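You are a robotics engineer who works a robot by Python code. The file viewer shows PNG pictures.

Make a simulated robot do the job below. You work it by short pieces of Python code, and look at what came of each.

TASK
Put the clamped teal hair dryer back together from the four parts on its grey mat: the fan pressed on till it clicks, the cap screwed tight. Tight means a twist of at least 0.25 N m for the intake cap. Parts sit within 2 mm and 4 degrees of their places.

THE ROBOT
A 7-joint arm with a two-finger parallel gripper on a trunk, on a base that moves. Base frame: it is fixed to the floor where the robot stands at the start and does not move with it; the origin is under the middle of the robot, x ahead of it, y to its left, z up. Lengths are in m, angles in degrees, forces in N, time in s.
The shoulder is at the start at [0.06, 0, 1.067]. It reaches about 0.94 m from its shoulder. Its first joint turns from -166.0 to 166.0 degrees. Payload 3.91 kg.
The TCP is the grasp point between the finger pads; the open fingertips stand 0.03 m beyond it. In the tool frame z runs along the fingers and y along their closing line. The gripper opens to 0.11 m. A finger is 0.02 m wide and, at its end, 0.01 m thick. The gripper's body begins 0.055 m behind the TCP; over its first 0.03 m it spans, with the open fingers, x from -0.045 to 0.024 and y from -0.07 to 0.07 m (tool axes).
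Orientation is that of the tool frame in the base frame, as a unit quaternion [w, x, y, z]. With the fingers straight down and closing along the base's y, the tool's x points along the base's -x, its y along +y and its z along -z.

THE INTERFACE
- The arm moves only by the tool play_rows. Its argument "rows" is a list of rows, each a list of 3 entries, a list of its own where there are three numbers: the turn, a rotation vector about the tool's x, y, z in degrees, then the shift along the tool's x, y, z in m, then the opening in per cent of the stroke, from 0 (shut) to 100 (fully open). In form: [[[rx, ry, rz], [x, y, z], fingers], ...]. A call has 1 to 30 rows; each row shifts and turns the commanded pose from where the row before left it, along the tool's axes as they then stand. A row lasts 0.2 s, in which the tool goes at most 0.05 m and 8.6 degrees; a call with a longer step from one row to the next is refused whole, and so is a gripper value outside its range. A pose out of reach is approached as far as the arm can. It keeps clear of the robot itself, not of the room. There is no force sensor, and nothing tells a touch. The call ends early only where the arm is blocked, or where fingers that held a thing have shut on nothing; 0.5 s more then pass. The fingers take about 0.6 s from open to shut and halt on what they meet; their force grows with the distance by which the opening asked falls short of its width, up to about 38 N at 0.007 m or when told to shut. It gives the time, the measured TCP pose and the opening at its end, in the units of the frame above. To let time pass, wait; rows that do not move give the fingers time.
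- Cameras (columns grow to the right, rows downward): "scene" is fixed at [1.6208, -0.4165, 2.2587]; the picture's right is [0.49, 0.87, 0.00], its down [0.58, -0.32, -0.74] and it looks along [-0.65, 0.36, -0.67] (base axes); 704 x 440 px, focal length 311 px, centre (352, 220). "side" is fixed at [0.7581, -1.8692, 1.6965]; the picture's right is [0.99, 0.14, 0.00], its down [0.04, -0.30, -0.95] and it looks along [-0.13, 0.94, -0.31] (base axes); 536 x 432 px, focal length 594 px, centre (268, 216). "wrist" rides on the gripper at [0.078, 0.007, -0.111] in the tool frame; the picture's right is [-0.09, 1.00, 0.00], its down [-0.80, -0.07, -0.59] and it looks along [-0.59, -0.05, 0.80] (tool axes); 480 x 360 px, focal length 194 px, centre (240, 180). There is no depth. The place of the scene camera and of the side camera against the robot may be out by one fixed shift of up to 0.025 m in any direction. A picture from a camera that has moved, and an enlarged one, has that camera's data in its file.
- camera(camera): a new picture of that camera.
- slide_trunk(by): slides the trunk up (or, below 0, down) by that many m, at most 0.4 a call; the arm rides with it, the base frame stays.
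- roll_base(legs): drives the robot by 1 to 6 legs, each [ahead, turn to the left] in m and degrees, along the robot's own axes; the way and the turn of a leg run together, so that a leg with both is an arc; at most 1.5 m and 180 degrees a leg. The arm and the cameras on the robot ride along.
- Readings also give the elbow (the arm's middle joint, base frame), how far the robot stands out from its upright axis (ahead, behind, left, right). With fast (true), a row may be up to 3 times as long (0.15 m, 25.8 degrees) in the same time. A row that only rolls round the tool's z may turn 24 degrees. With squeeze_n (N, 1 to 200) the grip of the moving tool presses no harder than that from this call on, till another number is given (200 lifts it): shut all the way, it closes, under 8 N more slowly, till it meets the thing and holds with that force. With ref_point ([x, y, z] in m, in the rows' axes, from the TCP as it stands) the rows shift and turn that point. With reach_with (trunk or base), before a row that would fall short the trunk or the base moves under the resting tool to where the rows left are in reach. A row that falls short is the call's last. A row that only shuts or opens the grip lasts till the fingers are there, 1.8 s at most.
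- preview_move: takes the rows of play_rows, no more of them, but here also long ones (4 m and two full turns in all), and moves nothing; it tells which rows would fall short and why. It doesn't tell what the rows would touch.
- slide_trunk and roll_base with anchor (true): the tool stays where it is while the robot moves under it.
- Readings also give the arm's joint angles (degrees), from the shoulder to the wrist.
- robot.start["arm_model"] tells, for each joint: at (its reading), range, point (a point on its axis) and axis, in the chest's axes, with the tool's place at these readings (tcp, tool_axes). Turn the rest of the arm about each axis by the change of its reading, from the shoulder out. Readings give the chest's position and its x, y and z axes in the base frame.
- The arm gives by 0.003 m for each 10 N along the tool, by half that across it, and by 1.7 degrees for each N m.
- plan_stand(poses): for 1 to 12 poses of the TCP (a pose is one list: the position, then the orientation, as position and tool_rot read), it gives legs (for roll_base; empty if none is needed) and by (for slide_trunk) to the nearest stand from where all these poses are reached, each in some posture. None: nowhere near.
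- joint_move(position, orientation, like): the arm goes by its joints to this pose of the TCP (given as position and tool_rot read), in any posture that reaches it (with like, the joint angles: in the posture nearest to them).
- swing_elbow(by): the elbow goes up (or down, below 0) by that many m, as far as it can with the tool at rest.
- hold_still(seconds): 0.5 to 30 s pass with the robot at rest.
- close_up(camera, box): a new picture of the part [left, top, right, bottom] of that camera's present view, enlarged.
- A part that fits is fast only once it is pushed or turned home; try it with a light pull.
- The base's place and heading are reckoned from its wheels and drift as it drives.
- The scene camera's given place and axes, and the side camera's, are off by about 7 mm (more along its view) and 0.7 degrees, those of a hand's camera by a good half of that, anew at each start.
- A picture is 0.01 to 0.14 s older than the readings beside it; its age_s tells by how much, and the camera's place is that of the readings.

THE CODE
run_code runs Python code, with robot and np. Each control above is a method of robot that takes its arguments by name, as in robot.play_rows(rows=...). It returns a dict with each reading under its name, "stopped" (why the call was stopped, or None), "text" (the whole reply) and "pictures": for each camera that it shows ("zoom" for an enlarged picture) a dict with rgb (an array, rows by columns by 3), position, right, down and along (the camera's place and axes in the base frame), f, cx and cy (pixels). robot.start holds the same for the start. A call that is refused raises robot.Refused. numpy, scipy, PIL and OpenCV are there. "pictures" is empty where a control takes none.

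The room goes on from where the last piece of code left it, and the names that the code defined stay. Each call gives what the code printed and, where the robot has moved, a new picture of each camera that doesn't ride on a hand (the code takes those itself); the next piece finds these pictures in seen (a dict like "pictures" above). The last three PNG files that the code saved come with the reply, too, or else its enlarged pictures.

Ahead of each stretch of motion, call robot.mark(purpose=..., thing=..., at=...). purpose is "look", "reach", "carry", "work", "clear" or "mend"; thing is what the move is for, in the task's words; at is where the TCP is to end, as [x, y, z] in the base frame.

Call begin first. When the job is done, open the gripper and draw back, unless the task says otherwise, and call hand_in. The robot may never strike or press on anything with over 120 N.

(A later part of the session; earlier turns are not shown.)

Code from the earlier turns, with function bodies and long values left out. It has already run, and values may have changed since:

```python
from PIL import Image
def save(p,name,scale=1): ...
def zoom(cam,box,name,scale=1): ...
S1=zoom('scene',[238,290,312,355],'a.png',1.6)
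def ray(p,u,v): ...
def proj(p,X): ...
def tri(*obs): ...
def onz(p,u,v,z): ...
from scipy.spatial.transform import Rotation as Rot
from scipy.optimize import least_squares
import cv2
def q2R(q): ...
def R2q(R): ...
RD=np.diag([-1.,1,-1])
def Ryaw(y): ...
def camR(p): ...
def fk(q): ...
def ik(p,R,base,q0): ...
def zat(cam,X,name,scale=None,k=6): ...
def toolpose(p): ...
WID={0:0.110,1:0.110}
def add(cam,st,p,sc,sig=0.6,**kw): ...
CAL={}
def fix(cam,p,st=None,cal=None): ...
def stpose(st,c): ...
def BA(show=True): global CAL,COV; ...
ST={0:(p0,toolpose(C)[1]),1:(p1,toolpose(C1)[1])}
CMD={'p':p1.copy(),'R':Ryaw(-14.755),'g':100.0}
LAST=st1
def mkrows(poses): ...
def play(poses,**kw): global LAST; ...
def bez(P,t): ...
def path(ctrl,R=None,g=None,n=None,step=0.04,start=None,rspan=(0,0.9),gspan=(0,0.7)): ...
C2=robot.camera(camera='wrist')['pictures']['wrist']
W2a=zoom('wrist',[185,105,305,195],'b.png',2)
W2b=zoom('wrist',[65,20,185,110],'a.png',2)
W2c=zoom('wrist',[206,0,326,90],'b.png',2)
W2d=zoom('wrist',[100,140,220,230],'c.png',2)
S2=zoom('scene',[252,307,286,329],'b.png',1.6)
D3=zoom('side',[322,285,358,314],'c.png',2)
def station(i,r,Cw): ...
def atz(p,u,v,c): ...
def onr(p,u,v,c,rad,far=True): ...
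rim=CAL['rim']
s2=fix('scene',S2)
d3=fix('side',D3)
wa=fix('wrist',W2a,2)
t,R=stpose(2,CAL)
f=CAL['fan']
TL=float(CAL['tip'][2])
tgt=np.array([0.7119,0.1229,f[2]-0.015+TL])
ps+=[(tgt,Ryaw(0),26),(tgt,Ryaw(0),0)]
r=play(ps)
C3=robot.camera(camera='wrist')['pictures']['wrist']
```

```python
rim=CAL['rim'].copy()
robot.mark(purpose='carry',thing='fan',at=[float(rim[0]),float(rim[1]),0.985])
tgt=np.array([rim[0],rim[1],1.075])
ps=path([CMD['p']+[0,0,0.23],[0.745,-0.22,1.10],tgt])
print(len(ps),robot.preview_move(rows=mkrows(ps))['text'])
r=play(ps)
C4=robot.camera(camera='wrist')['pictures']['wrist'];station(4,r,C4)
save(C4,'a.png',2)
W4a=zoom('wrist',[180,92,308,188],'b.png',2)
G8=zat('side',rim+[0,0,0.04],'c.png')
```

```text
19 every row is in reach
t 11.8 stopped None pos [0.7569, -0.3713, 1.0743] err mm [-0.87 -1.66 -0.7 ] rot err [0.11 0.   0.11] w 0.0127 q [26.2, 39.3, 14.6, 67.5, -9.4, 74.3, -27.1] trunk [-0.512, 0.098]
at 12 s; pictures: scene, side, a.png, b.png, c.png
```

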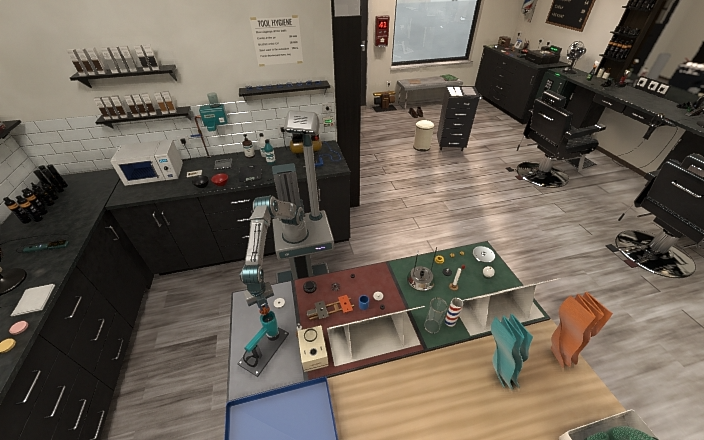

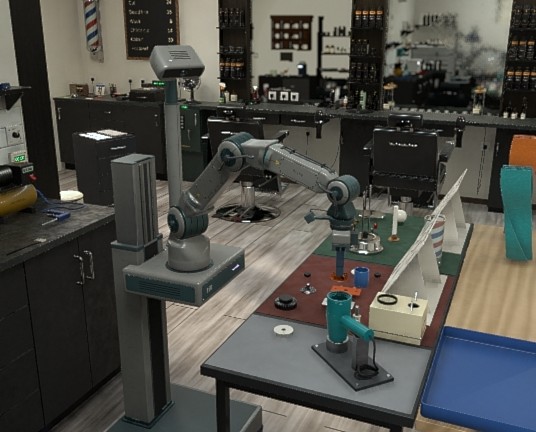

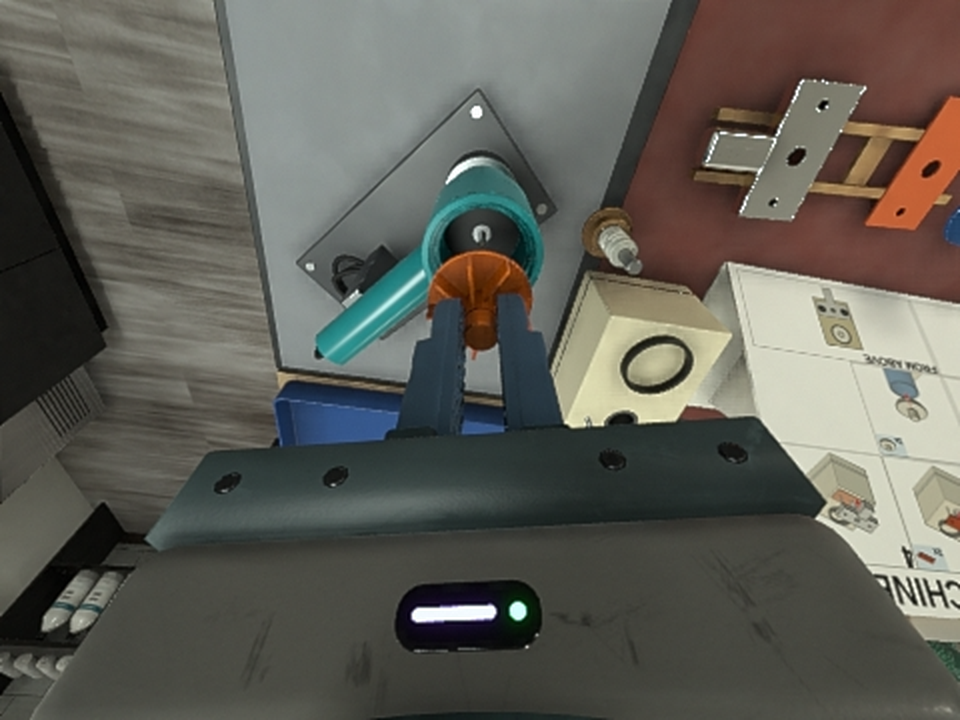

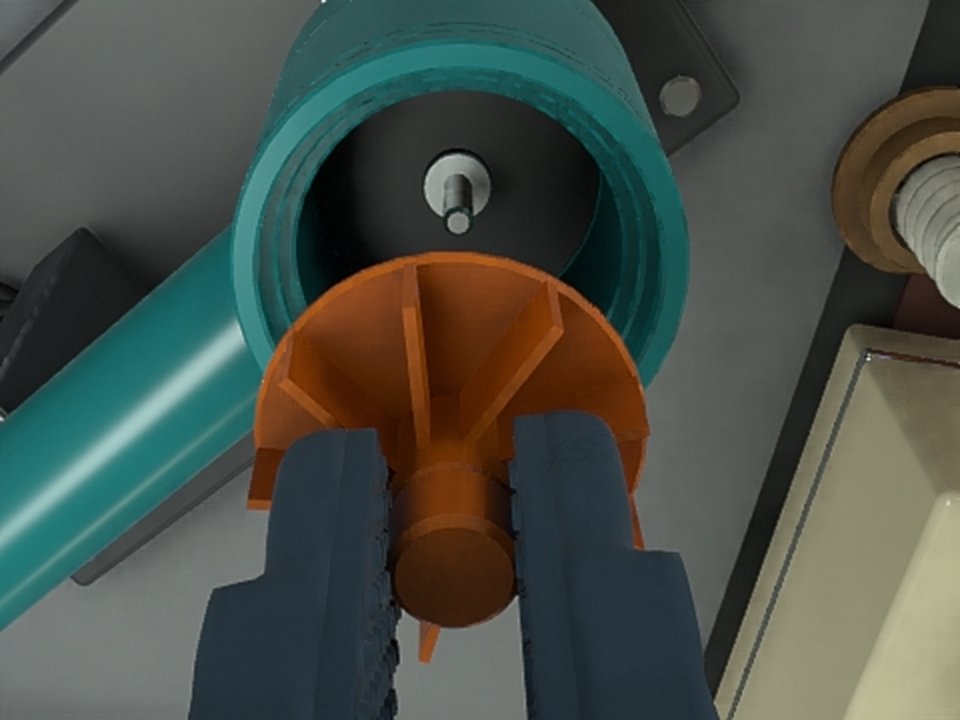

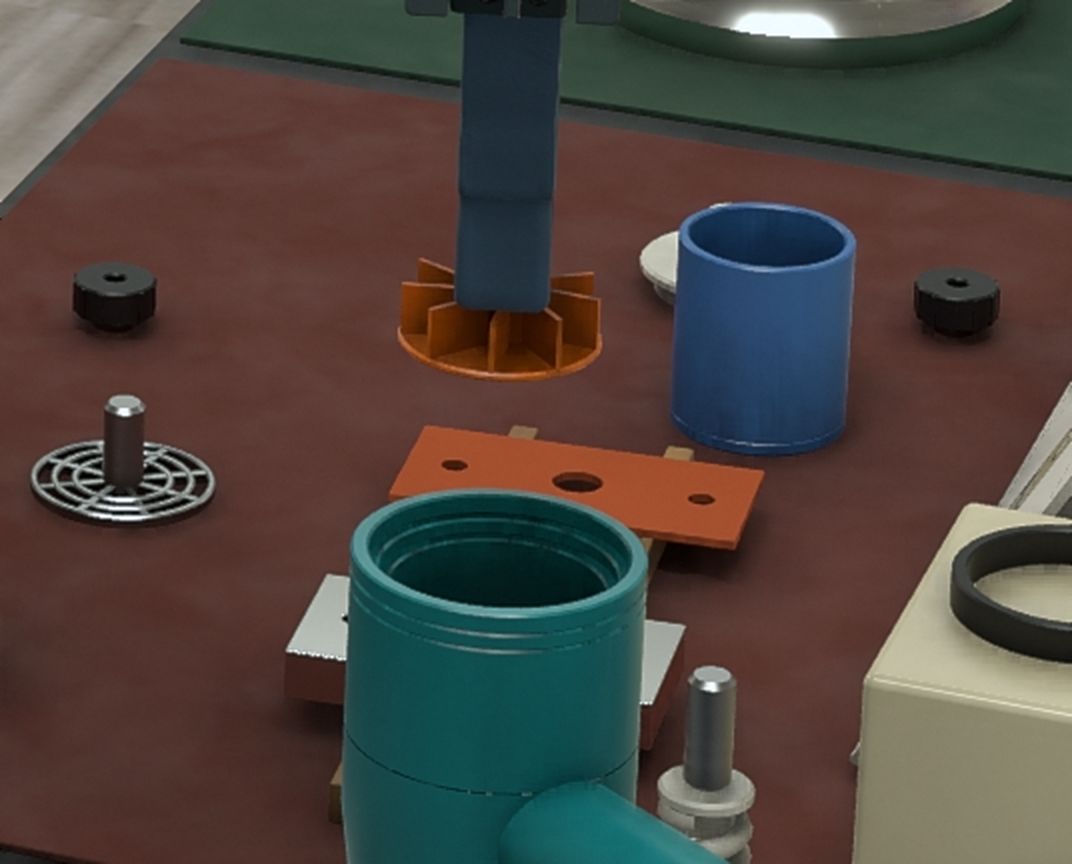

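```python
from scipy.ndimage import map_coordinates,gaussian_filter
def circ(c,rad,a,tilt=(0,0)):
    a=np.radians(a);x,y=rad*np.cos(a),rad*np.sin(a);return np.asarray(c)+np.stack([x,y,tilt[0]*x+tilt[1]*y],-1)
def edges(p,c,rad,a,win=5,chan=None,sign=0):
    im=np.asarray(p['rgb']).astype(float)
    ims=[gaussian_filter(im[...,k],0.7) for k in range(3)] if chan is None else [gaussian_filter(im@np.array(chan),0.7)]
    uv=proj(p,circ(c,rad,a));tn=proj(p,circ(c,rad,a+0.5))-proj(p,circ(c,rad,a-0.5));n=np.stack([tn[:,1],-tn[:,0]],1);n/=np.linalg.norm(n,axis=1)[:,None]
    n*=np.sign(((uv-proj(p,c))*n).sum(1))[:,None]
    s=np.arange(-win,win+.01,.1);P=uv[:,None]+n[:,None]*s[None,:,None]
    g=[np.gradient(map_coordinates(I,[P[...,1]-.5,P[...,0]-.5],order=3,mode='nearest'),axis=1) for I in ims]
    m=np.sqrt(sum(x*x for x in g)) if sign==0 else sign*g[0]
    return uv+n*s[m.argmax(1)][:,None]
def fitc(p,c,rad,a,fixr=False,wins=(6,3),**kw):
    c=np.array(c,float);a=np.array(a,float)
    for win in wins:
        E=edges(p,c,rad,a,win,**kw);X=np.array([onz(p,u,v,c[2])[:2] for u,v in E])
        s=least_squares(lambda x:np.r_[(np.linalg.norm(X-x[:2],axis=1)-x[2])*1e3,(x[2]-rad)*(1e5 if fixr else 0)],[c[0],c[1],rad],loss='cauchy',f_scale=0.15,x_scale=1e-3)
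        c[:2]=s.x[:2];rad=s.x[2]
    return c,rad,float(np.median(np.abs(s.fun[:-1]))),E
def over(p,name,circles=(),pts=(),sc=2):
    im=cv2.resize(np.asarray(p['rgb']).astype(np.uint8),None,fx=sc,fy=sc,interpolation=cv2.INTER_LANCZOS4)
    for c,rad in circles:
        for u,v in np.r_[proj(p,circ(c,rad,np.arange(0,360,6 if rad>.01 else 20))),[proj(p,c)]]: cv2.circle(im,(int((u*sc-.5)*16),int((v*sc-.5)*16)),14,(255,255,0),-1,cv2.LINE_AA,4)
    for u,v in pts: cv2.circle(im,(int((u*sc-.5)*16),int((v*sc-.5)*16)),14,(255,0,255),-1,cv2.LINE_AA,4)
    Image.fromarray(im).save(name)
t,R=ST[4];w4=fix('wrist',W4a,4)
print('shaft rel tcp',onz(w4,458.5/2,223/2,rim[2]-.0236)-t,'boss',onz(w4,457/2,185/2,rim[2]-.0403)-t)
print('fan top rel tcp',onz(w4,454/2,577/2,t[2]-.0143)-t)
c,rr,e,E=fitc(w4,np.r_[onz(w4,458.5/2,223/2,rim[2]-.0236)[:2],rim[2]-.0005],0.034,np.arange(60,290,3),wins=(4,2));print('rim',c-t,rr,e)
c2,r2,e2,E2=fitc(w4,t-[0,0,.0437],0.023,np.arange(100,260,3),chan=(1,-.5,-.5),sign=-1);print('disc',c2-t,r2,e2)
over(w4,'a.png',[(c,rr),(c2,r2)])
g8=fix('side',G8)
c3,r3,e3,_=fitc(g8,rim-[0,0,.0005],0.034,np.arange(0,181,3),chan=(1,-.5,-.5),sign=1);print('side rim',c3,r3,e3)
c4,r4,e4,_=fitc(g8,t-[0,0,.0437],0.023,np.arange(180,361,3),chan=(1,0,-1),sign=-1);print('side disc',c4,r4,e4)
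over(g8,'b.png',[(c3,r3),(c4,r4)])
G9=zat('scene',rim+[0,0,0.02],'c.png');g9=fix('scene',G9)
print('scene shaft',onz(s2,549/1.6,397/1.6,rim[2]-.0236))
c5,r5,e5,_=fitc(g9,t-[0,0,.0437],0.023,np.arange(-85,86,3),chan=(1,0,-1),sign=-1);print('scene disc',c5,r5,e5)
over(g9,'c.png',[(c5,r5)],sc=1.6)
```

```text
shaft rel tcp [ 0.0013  0.0012 -0.12  ] boss [ 0.0007  0.0011 -0.1367]
fan top rel tcp [ 0.0002  0.0001 -0.0143]
rim [ 0.0021  0.0014 -0.0969] 0.03369449611262527 0.06878692699721634
disc [ 0.0003 -0.0001 -0.0437] 0.023129048885125264 0.025531857567966804
side rim [ 0.7576 -0.3683  0.9774] 0.03383459216630221 0.06705018911003918
side disc [ 0.7557 -0.369   1.0306] 0.022988628348702186 0.07632908809548228
scene shaft [ 0.7578 -0.3694  0.9543]
scene disc [ 0.7547 -0.3707  1.0306] 0.02287630804443347 0.08078674563196525
at 12 s; pictures: a.png, b.png, c.png
```

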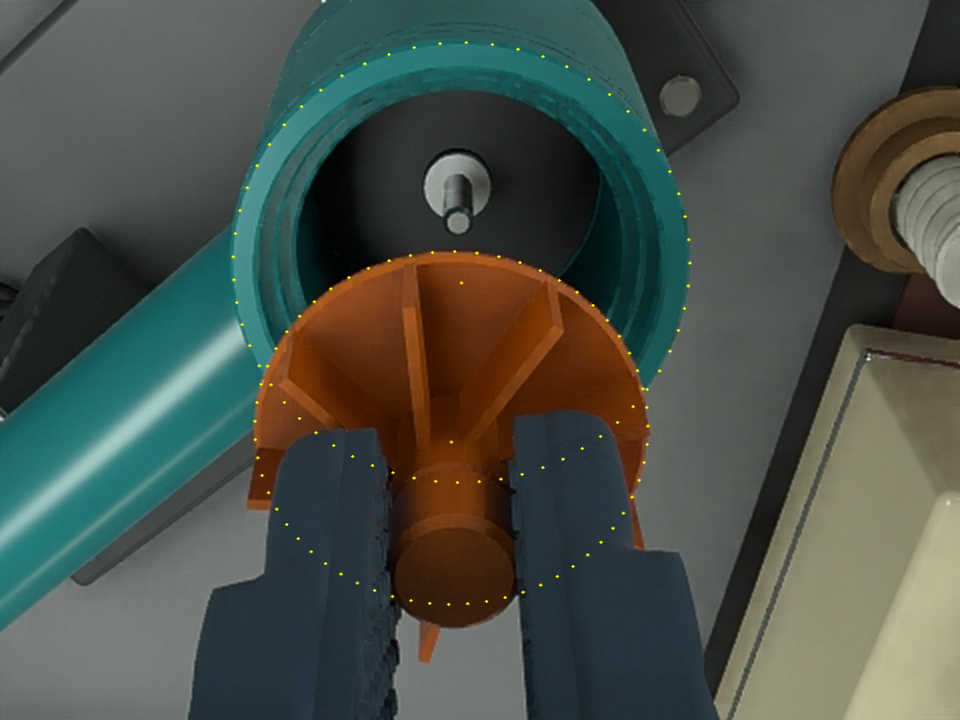

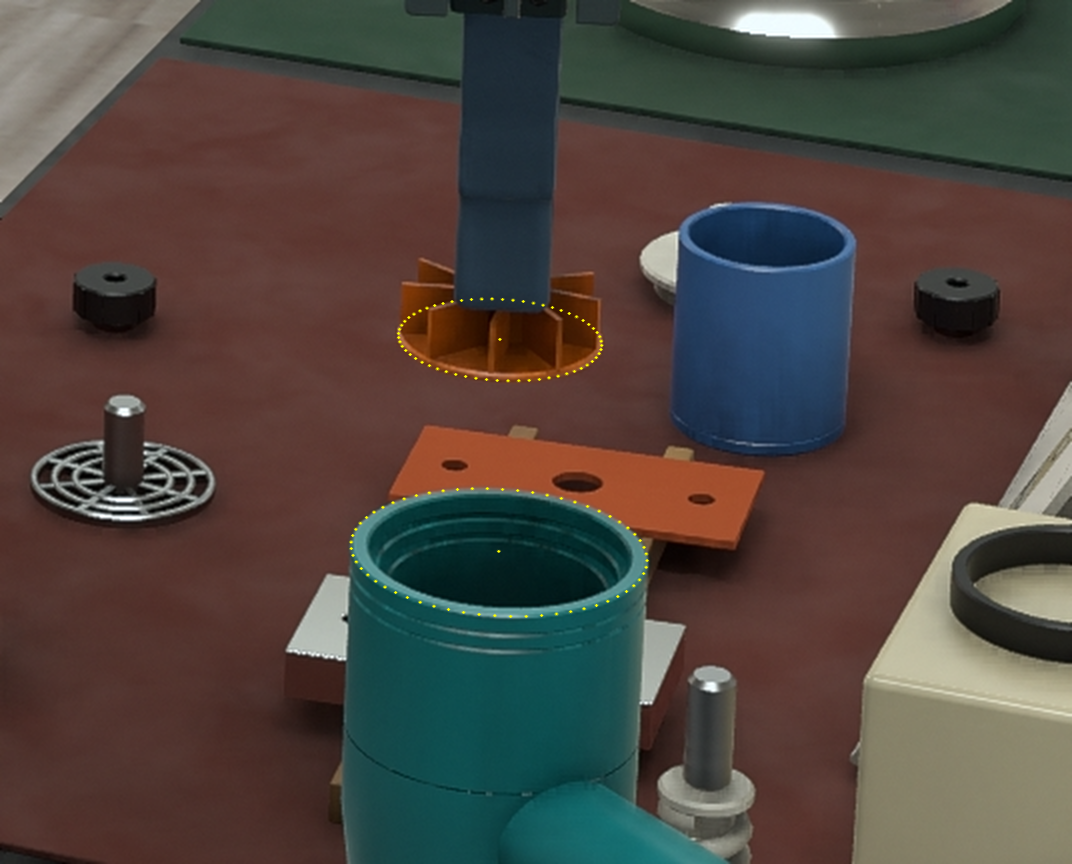

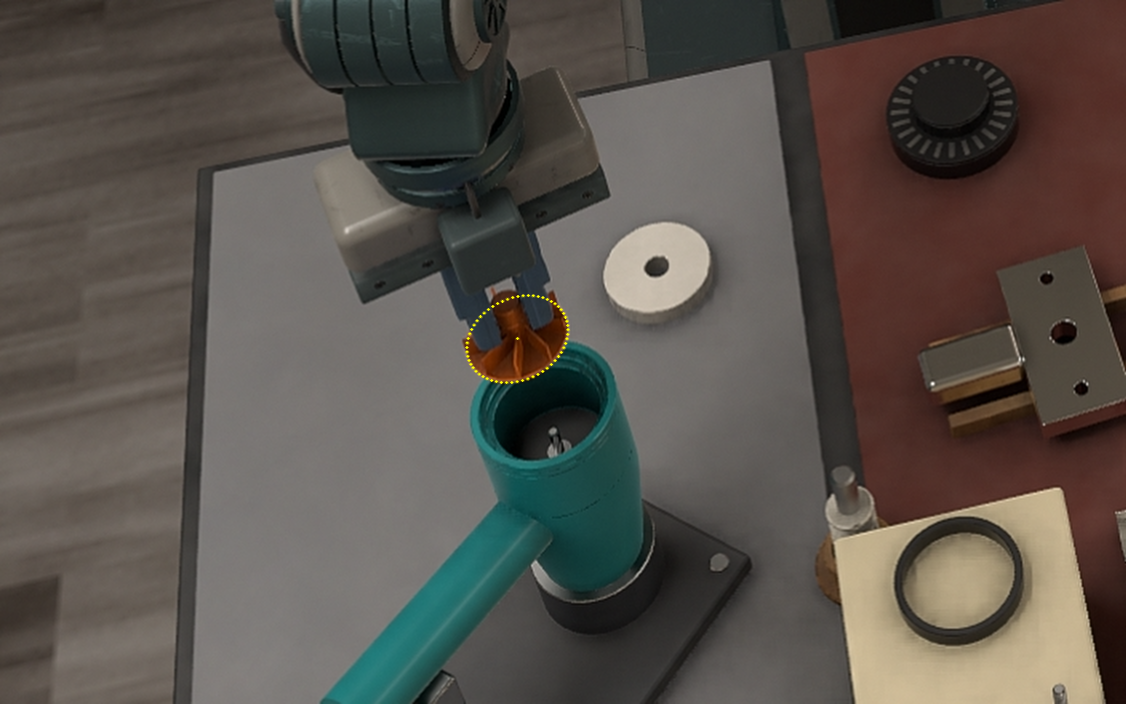

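```python
tgt=CMD['p']+[0.0018,0.0014,-0.058]
r=play(path([tgt+[0,0,0.035],tgt],n=6))
C5=robot.camera(camera='wrist')['pictures']['wrist'];station(5,r,C5)
W5a=zoom('wrist',[180,92,308,188],'a.png',2)
G10=zat('side',rim+[0,0,0.04],'b.png');G11=zat('scene',rim+[0,0,0.02],'c.png')
t,R=ST[5];w5=fix('wrist',W5a,5)
c,rr,e,E=fitc(w5,np.r_[t[:2],rim[2]-.0005],0.034,np.r_[np.arange(70,126,2),np.arange(230,286,2)],wins=(9,3),chan=(1,-.5,-.5),sign=1);print('rim',c-t,rr,e)
c2,r2,e2,E2=fitc(w5,t-[0,0,.0437],0.023,np.arange(100,260,3),chan=(1,-.5,-.5),sign=-1);print('disc',c2-t,r2,e2)
over(w5,'a.png',[(c,rr),(c2,r2)])
g=fix('side',G10)
c4,r4,e4,_=fitc(g,np.r_[c3[:2],t[2]-.0437],0.023,np.arange(180,361,3),chan=(1,0,-1),sign=-1);print('side disc',c4,r4,e4,'rim',c3)
over(g,'b.png',[(c3,r3),(c4,r4)])
g=fix('scene',G11)
c5,r5,e5,_=fitc(g,np.r_[rim[:2],t[2]-.0437],0.023,np.arange(-85,86,3),chan=(1,0,-1),sign=-1);print('scene disc',c5,r5,e5)
c6,r6,e6,_=fitc(fix('scene',S1),rim-[0,0,.0005],0.034,np.arange(90,271,3),chan=(1,-.5,-.5),sign=1);print('scene rim',c6,r6,e6)
over(g,'c.png',[(c5,r5),(c6,r6)],sc=1.6)
```

```text
t 13.5 stopped None pos [0.7602, -0.3687, 1.0178] err mm [ 0.63 -0.46  0.8 ] rot err [0.11 0.   0.11] w 0.0127 q [25.9, 41.9, 13.9, 72.5, -9.9, 66.7, -26.4] trunk [-0.512, 0.098]
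rim [ 0.0001  0.     -0.0404] 0.03429187483133681 0.042500498427543165
disc [ 0.0006 -0.0001 -0.0437] 0.02327701722765808 0.03787772731490488
side disc [ 0.7582 -0.3687  0.9741] 0.02338879236128712 0.28060660127900494 rim [ 0.7576 -0.3683  0.9774]
scene disc [ 0.7573 -0.3697  0.9741] 0.02330153815218039 0.08846615741222447
scene rim [ 0.7568 -0.3694  0.9774] 0.03383897961597415 0.009994404492133513
at 14 s; pictures: scene, side, a.png, b.png, c.png
```

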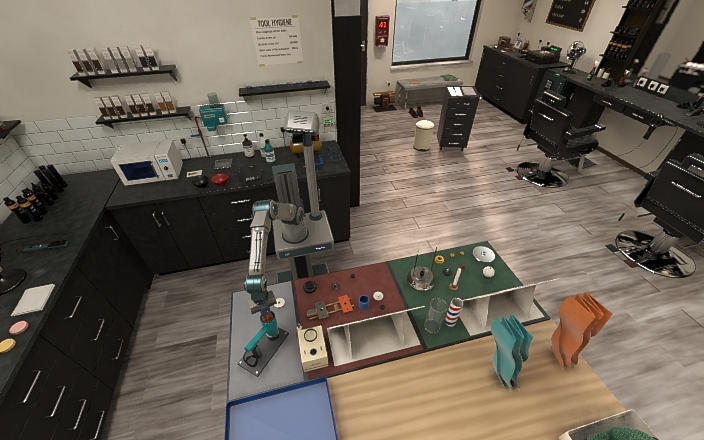

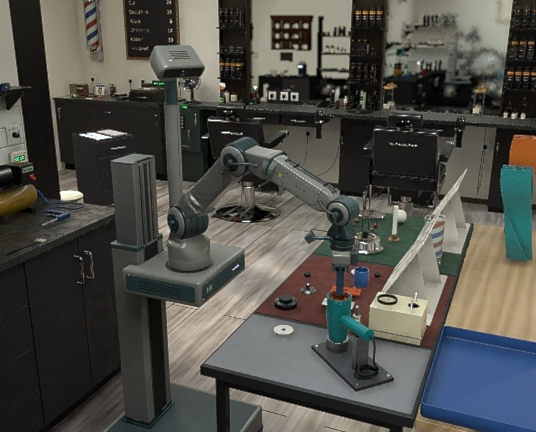

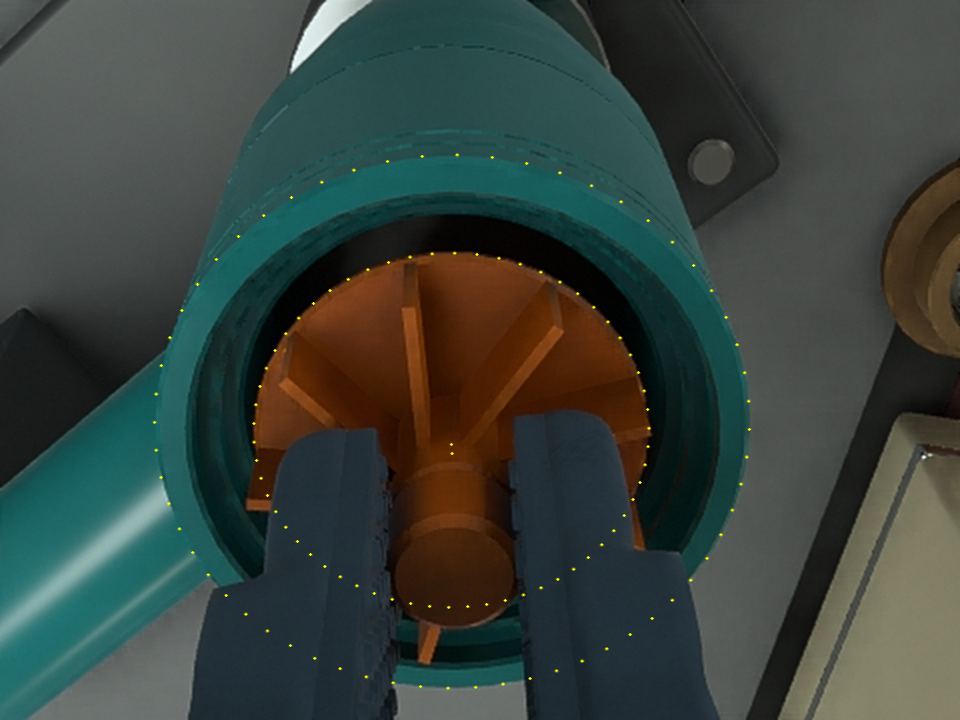

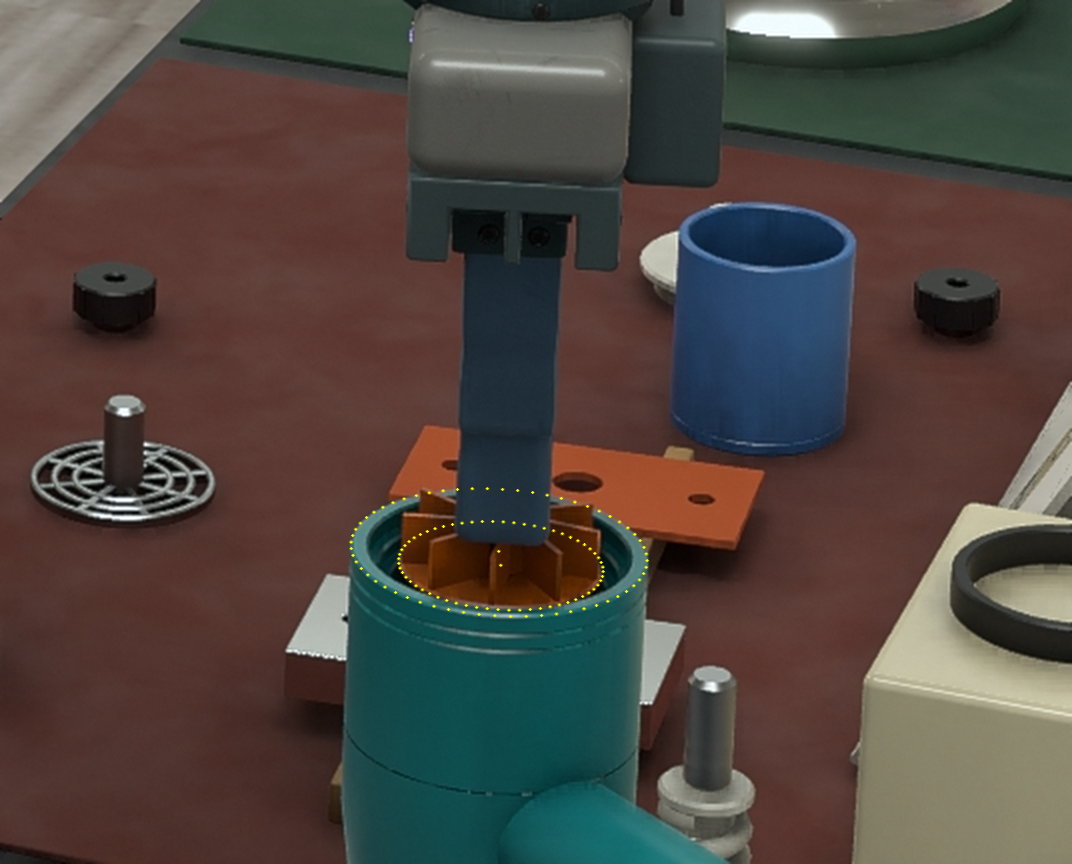

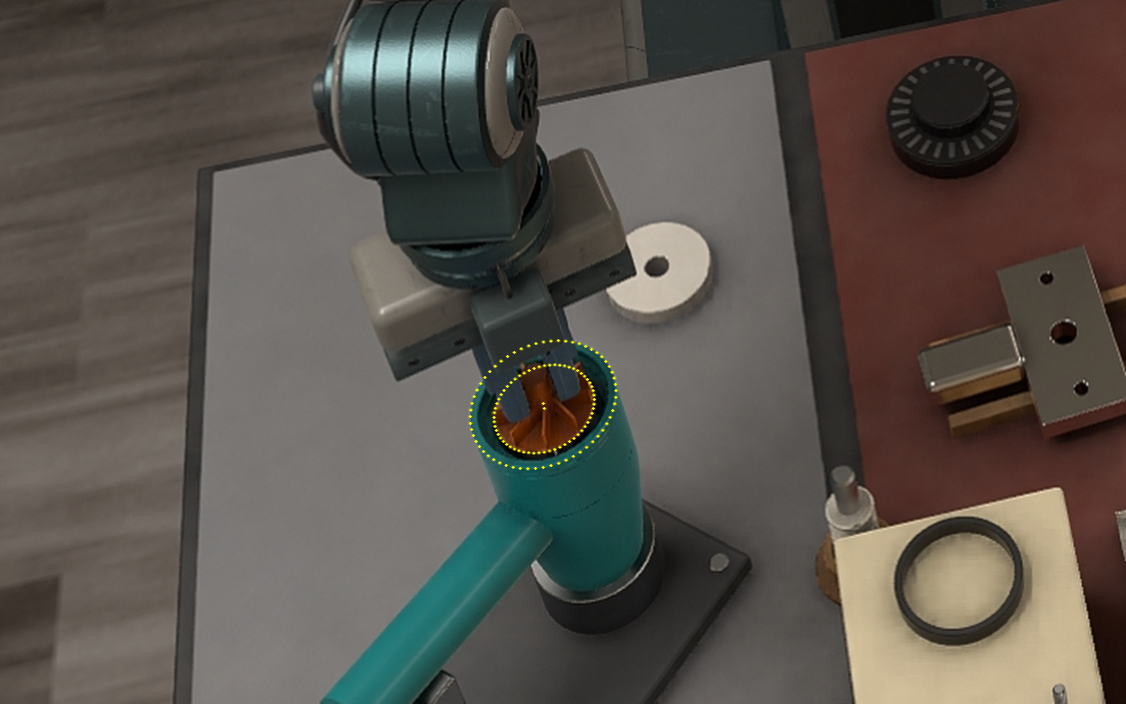

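```python
AX=CMD['p'][:2]+[-0.0004,0.00015]
ZREF=(G10,CMD['p'].copy())
def sidez(name='b.png'):
    g=zat('side',rim+[0,0,0.04],name)
    a=cv2.cvtColor(np.asarray(ZREF[0]['rgb']).astype(np.uint8),cv2.COLOR_RGB2GRAY)[20:112,210:308]
    b=cv2.cvtColor(np.asarray(g['rgb']).astype(np.uint8),cv2.COLOR_RGB2GRAY)
    m=cv2.matchTemplate(b,a,cv2.TM_CCOEFF_NORMED);y,x=np.unravel_index(m.argmax(),m.shape)
    sub=lambda l,c,r:0.5*(l-r)/(l-2*c+r)
    du=x+sub(*m[y,x-1:x+2])-210;dv=y+sub(*m[y-1:y+2,x])-20
    gf=fix('side',g);o,d=ray(gf,259,66);X=o+d*(rim[1]-0.06-o[1])/d[1];o,d=ray(gf,259+du,66+dv);Y=o+d*(rim[1]-0.06-o[1])/d[1]
    P=ZREF[1]+Y-X;print('seen tcp',P,'minus cmd mm',((P-CMD['p'])*1e3).round(2),'match',m.max().round(2));return P
robot.mark(purpose='carry',thing='fan',at=[*map(float,AX),0.987])
r=play([(np.r_[AX,z],RD,0) for z in [1.012,1.006,1.001,0.998,0.995,0.992,0.989,0.987]])
sidez();W6=zoom('wrist',[168,92,320,206],'a.png',2)
```

```text
t 15.5 stopped None pos [0.7589, -0.3696, 0.9873] err mm [-0.27 -1.51  0.3 ] rot err [0.11 0.   0.11] w 0.0127 q [25.8, 43.5, 13.5, 74.6, -10.3, 63.1, -26.1] trunk [-0.512, 0.098]
seen tcp [ 0.7591 -0.3682  0.9879] minus cmd mm [-0.07 -0.15  0.91] match 0.99
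at 16 s; pictures: scene, side, b.png, a.png
```

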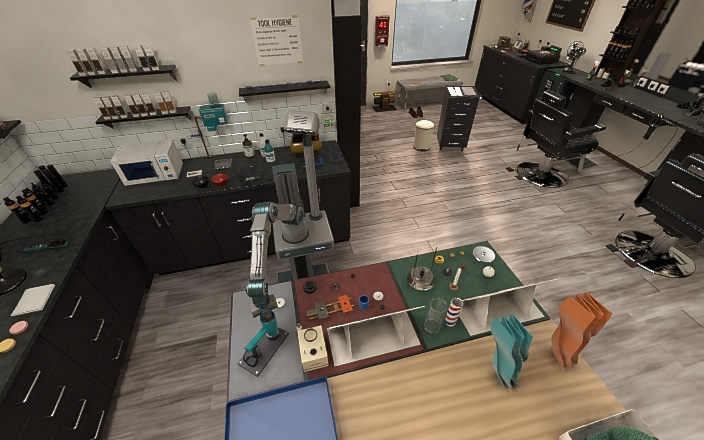

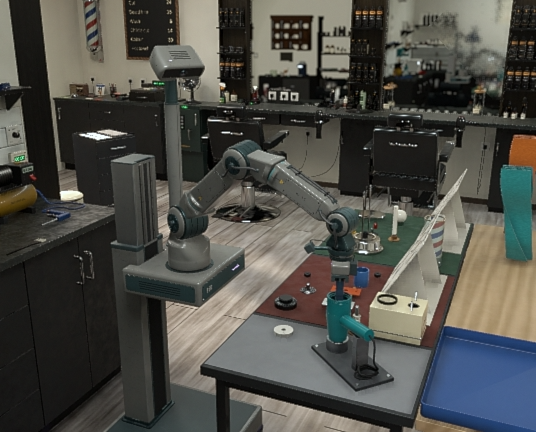

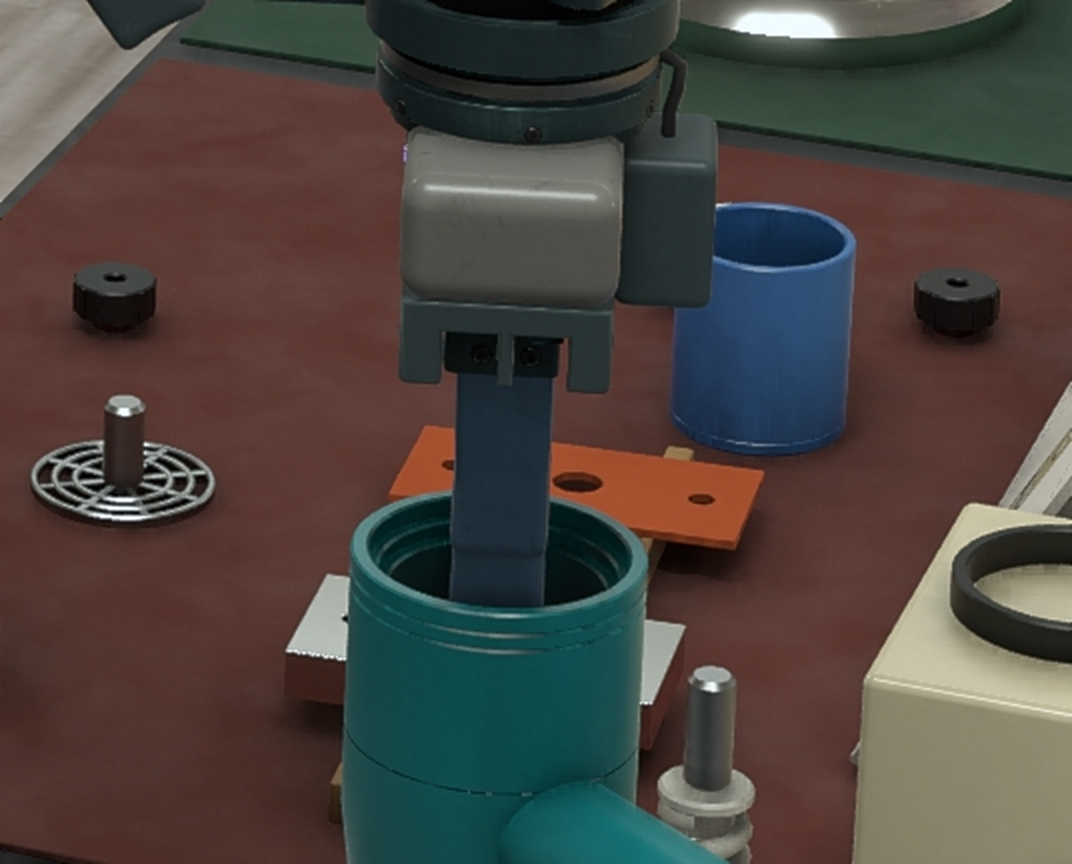

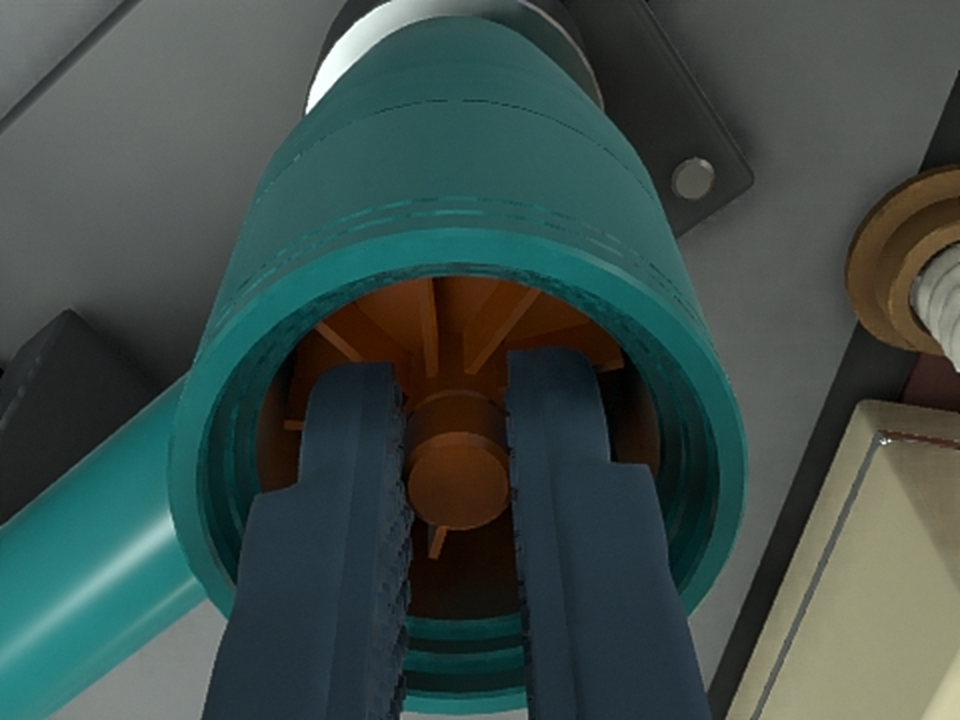

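```python
robot.mark(purpose='work',thing='fan',at=[*map(float,AX),0.981])
r=play([(np.r_[AX,z],RD,0) for z in [0.984,0.981,0.978,0.975,0.973,0.971]])
Pp=sidez();W7=zoom('wrist',[168,92,320,206],'a.png',2)
```

```text
t 17.0 stopped None pos [0.7591, -0.3695, 0.9792] err mm [-0.07 -1.41  8.2 ] rot err [-0.11 -0.34  0.11] w 0.0127 q [25.7, 44.1, 13.4, 74.9, -10.4, 62.0, -26.1] trunk [-0.512, 0.098]
seen tcp [ 0.7588 -0.3682  0.9806] minus cmd mm [-0.41 -0.15  9.61] match 0.99
at 17 s; pictures: scene, side, b.png, a.png
```

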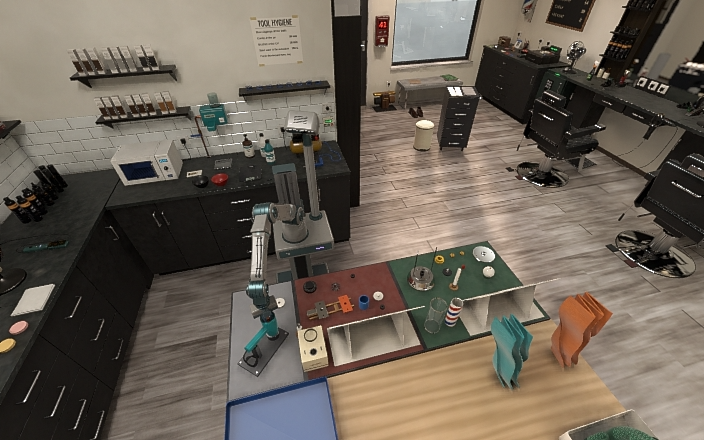

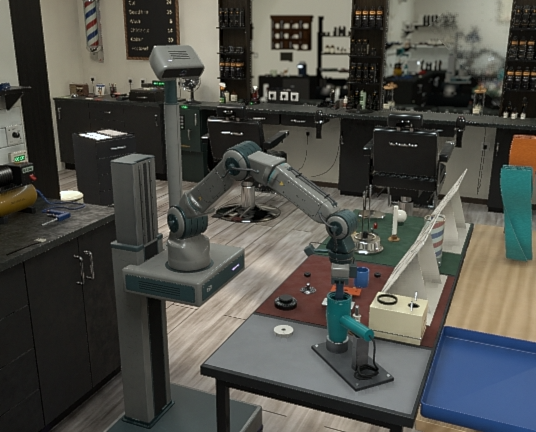

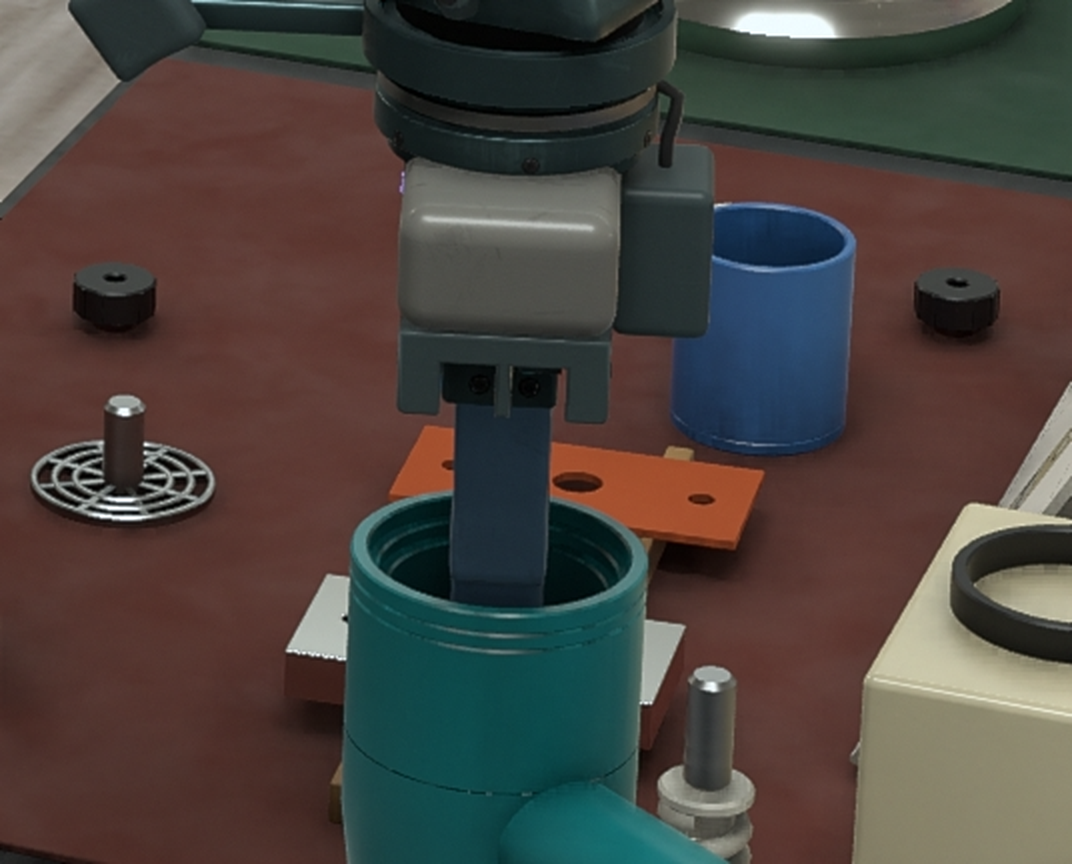

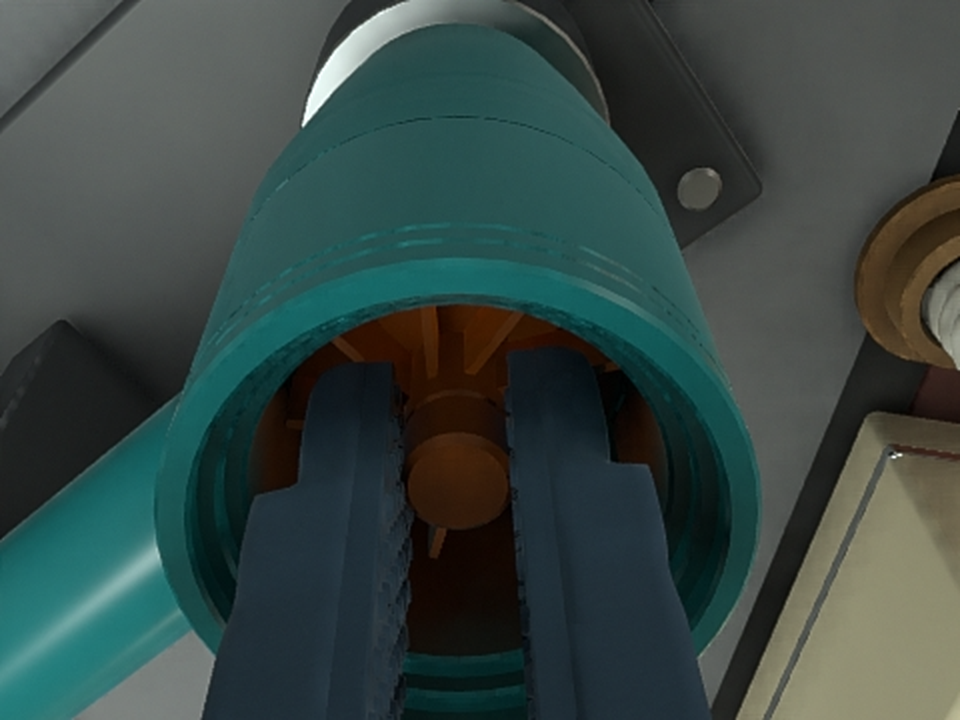

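```python
print(LAST['text'])
r=play([(np.r_[AX,z],RD,0) for z in [0.974]])
Pq=sidez();W8=zoom('wrist',[168,92,320,206],'a.png',2)
```

```text
t: 17.0
position: [0.7591, -0.3695, 0.9792]
tool_rot: [0.003, -0.001, 1.0, -0.001]
width: 0.0127
joint angles: [25.7, 44.1, 13.4, 74.9, -10.4, 62.0, -26.1]
elbow: [0.4646, -0.2225, 1.315]
joints allow a turn about the tool's z of: [230.0, -170.0]
trunk travel left (down, up): [-0.512, 0.098]
robot x, y, heading: [0.1823, -0.021, -14.8]
stands out: [0.693, 0.258, 0.258, 0.258]
chest position: [0.1829, -0.0231, 1.0665]
chest axes: [[0.9669, -0.2552, 0.0012], [0.2552, 0.9669, -0.0004], [-0.0011, 0.0007, 1.0]]
t 17.4 stopped None pos [0.7591, -0.3695, 0.9792] err mm [-0.07 -1.41  5.2 ] rot err [ 0.   -0.34  0.11] w 0.0127 q [25.7, 44.0, 13.4, 75.0, -10.4, 62.0, -26.1] trunk [-0.512, 0.098]
seen tcp [ 0.7588 -0.3682  0.9806] minus cmd mm [-0.42 -0.15  6.6 ] match 0.99
at 17 s; pictures: scene, side, b.png, a.png
```

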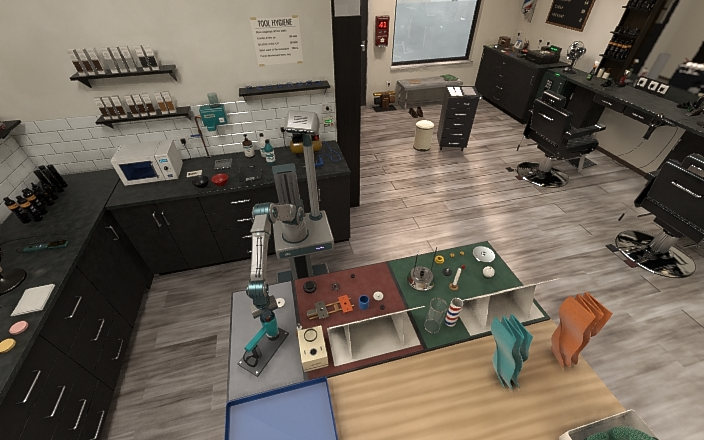

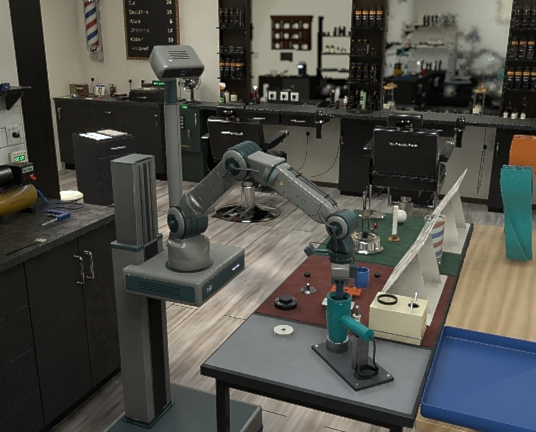

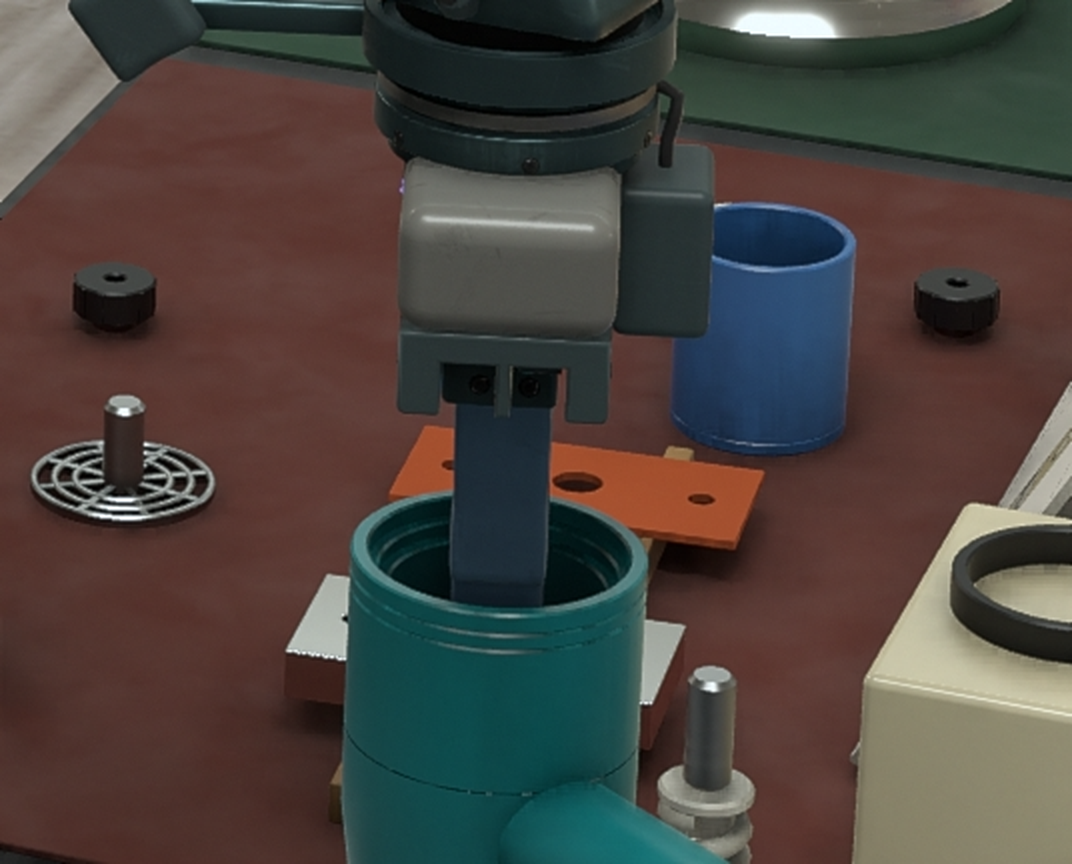

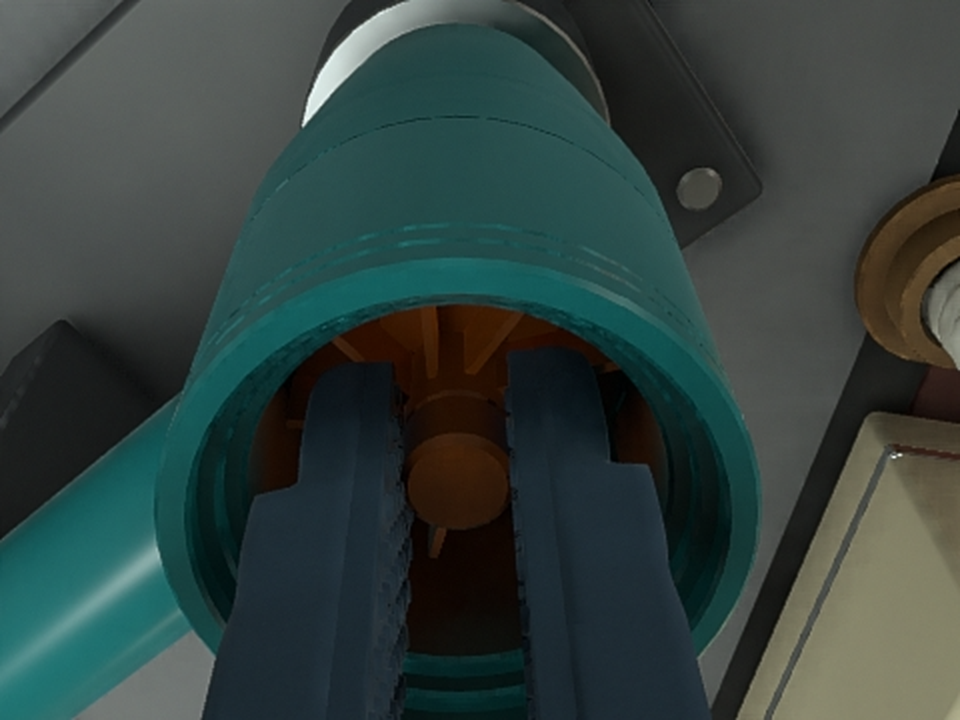

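```python
print(LAST['chest axes'],LAST['chest position'])
r=play([(np.r_[AX,z],RD,0) for z in [0.978,0.981,0.9825]])
print(LAST['chest axes'],LAST['chest position'])
Pq=sidez();W9=zoom('wrist',[168,92,320,206],'a.png',2)
```

```text
[[0.9669, -0.2552, 0.0008], [0.2552, 0.9669, -0.0003], [-0.0007, 0.0005, 1.0]] [0.1833, -0.0234, 1.0662]
t 18.3 stopped None pos [0.7592, -0.3696, 0.9793] err mm [ 0.03 -1.51 -3.2 ] rot err [ 0.   -0.23  0.11] w 0.0127 q [25.7, 43.8, 13.4, 75.1, -10.3, 62.1, -26.1] trunk [-0.512, 0.098]
[[0.9669, -0.2552, -0.0004], [0.2552, 0.9669, 0.0001], [0.0004, -0.0002, 1.0]] [0.1827, -0.025, 1.0672]
seen tcp [ 0.7593 -0.3682  0.9805] minus cmd mm [ 0.11 -0.15 -2.02] match 0.99
at 18 s; pictures: scene, side, b.png, a.png
```

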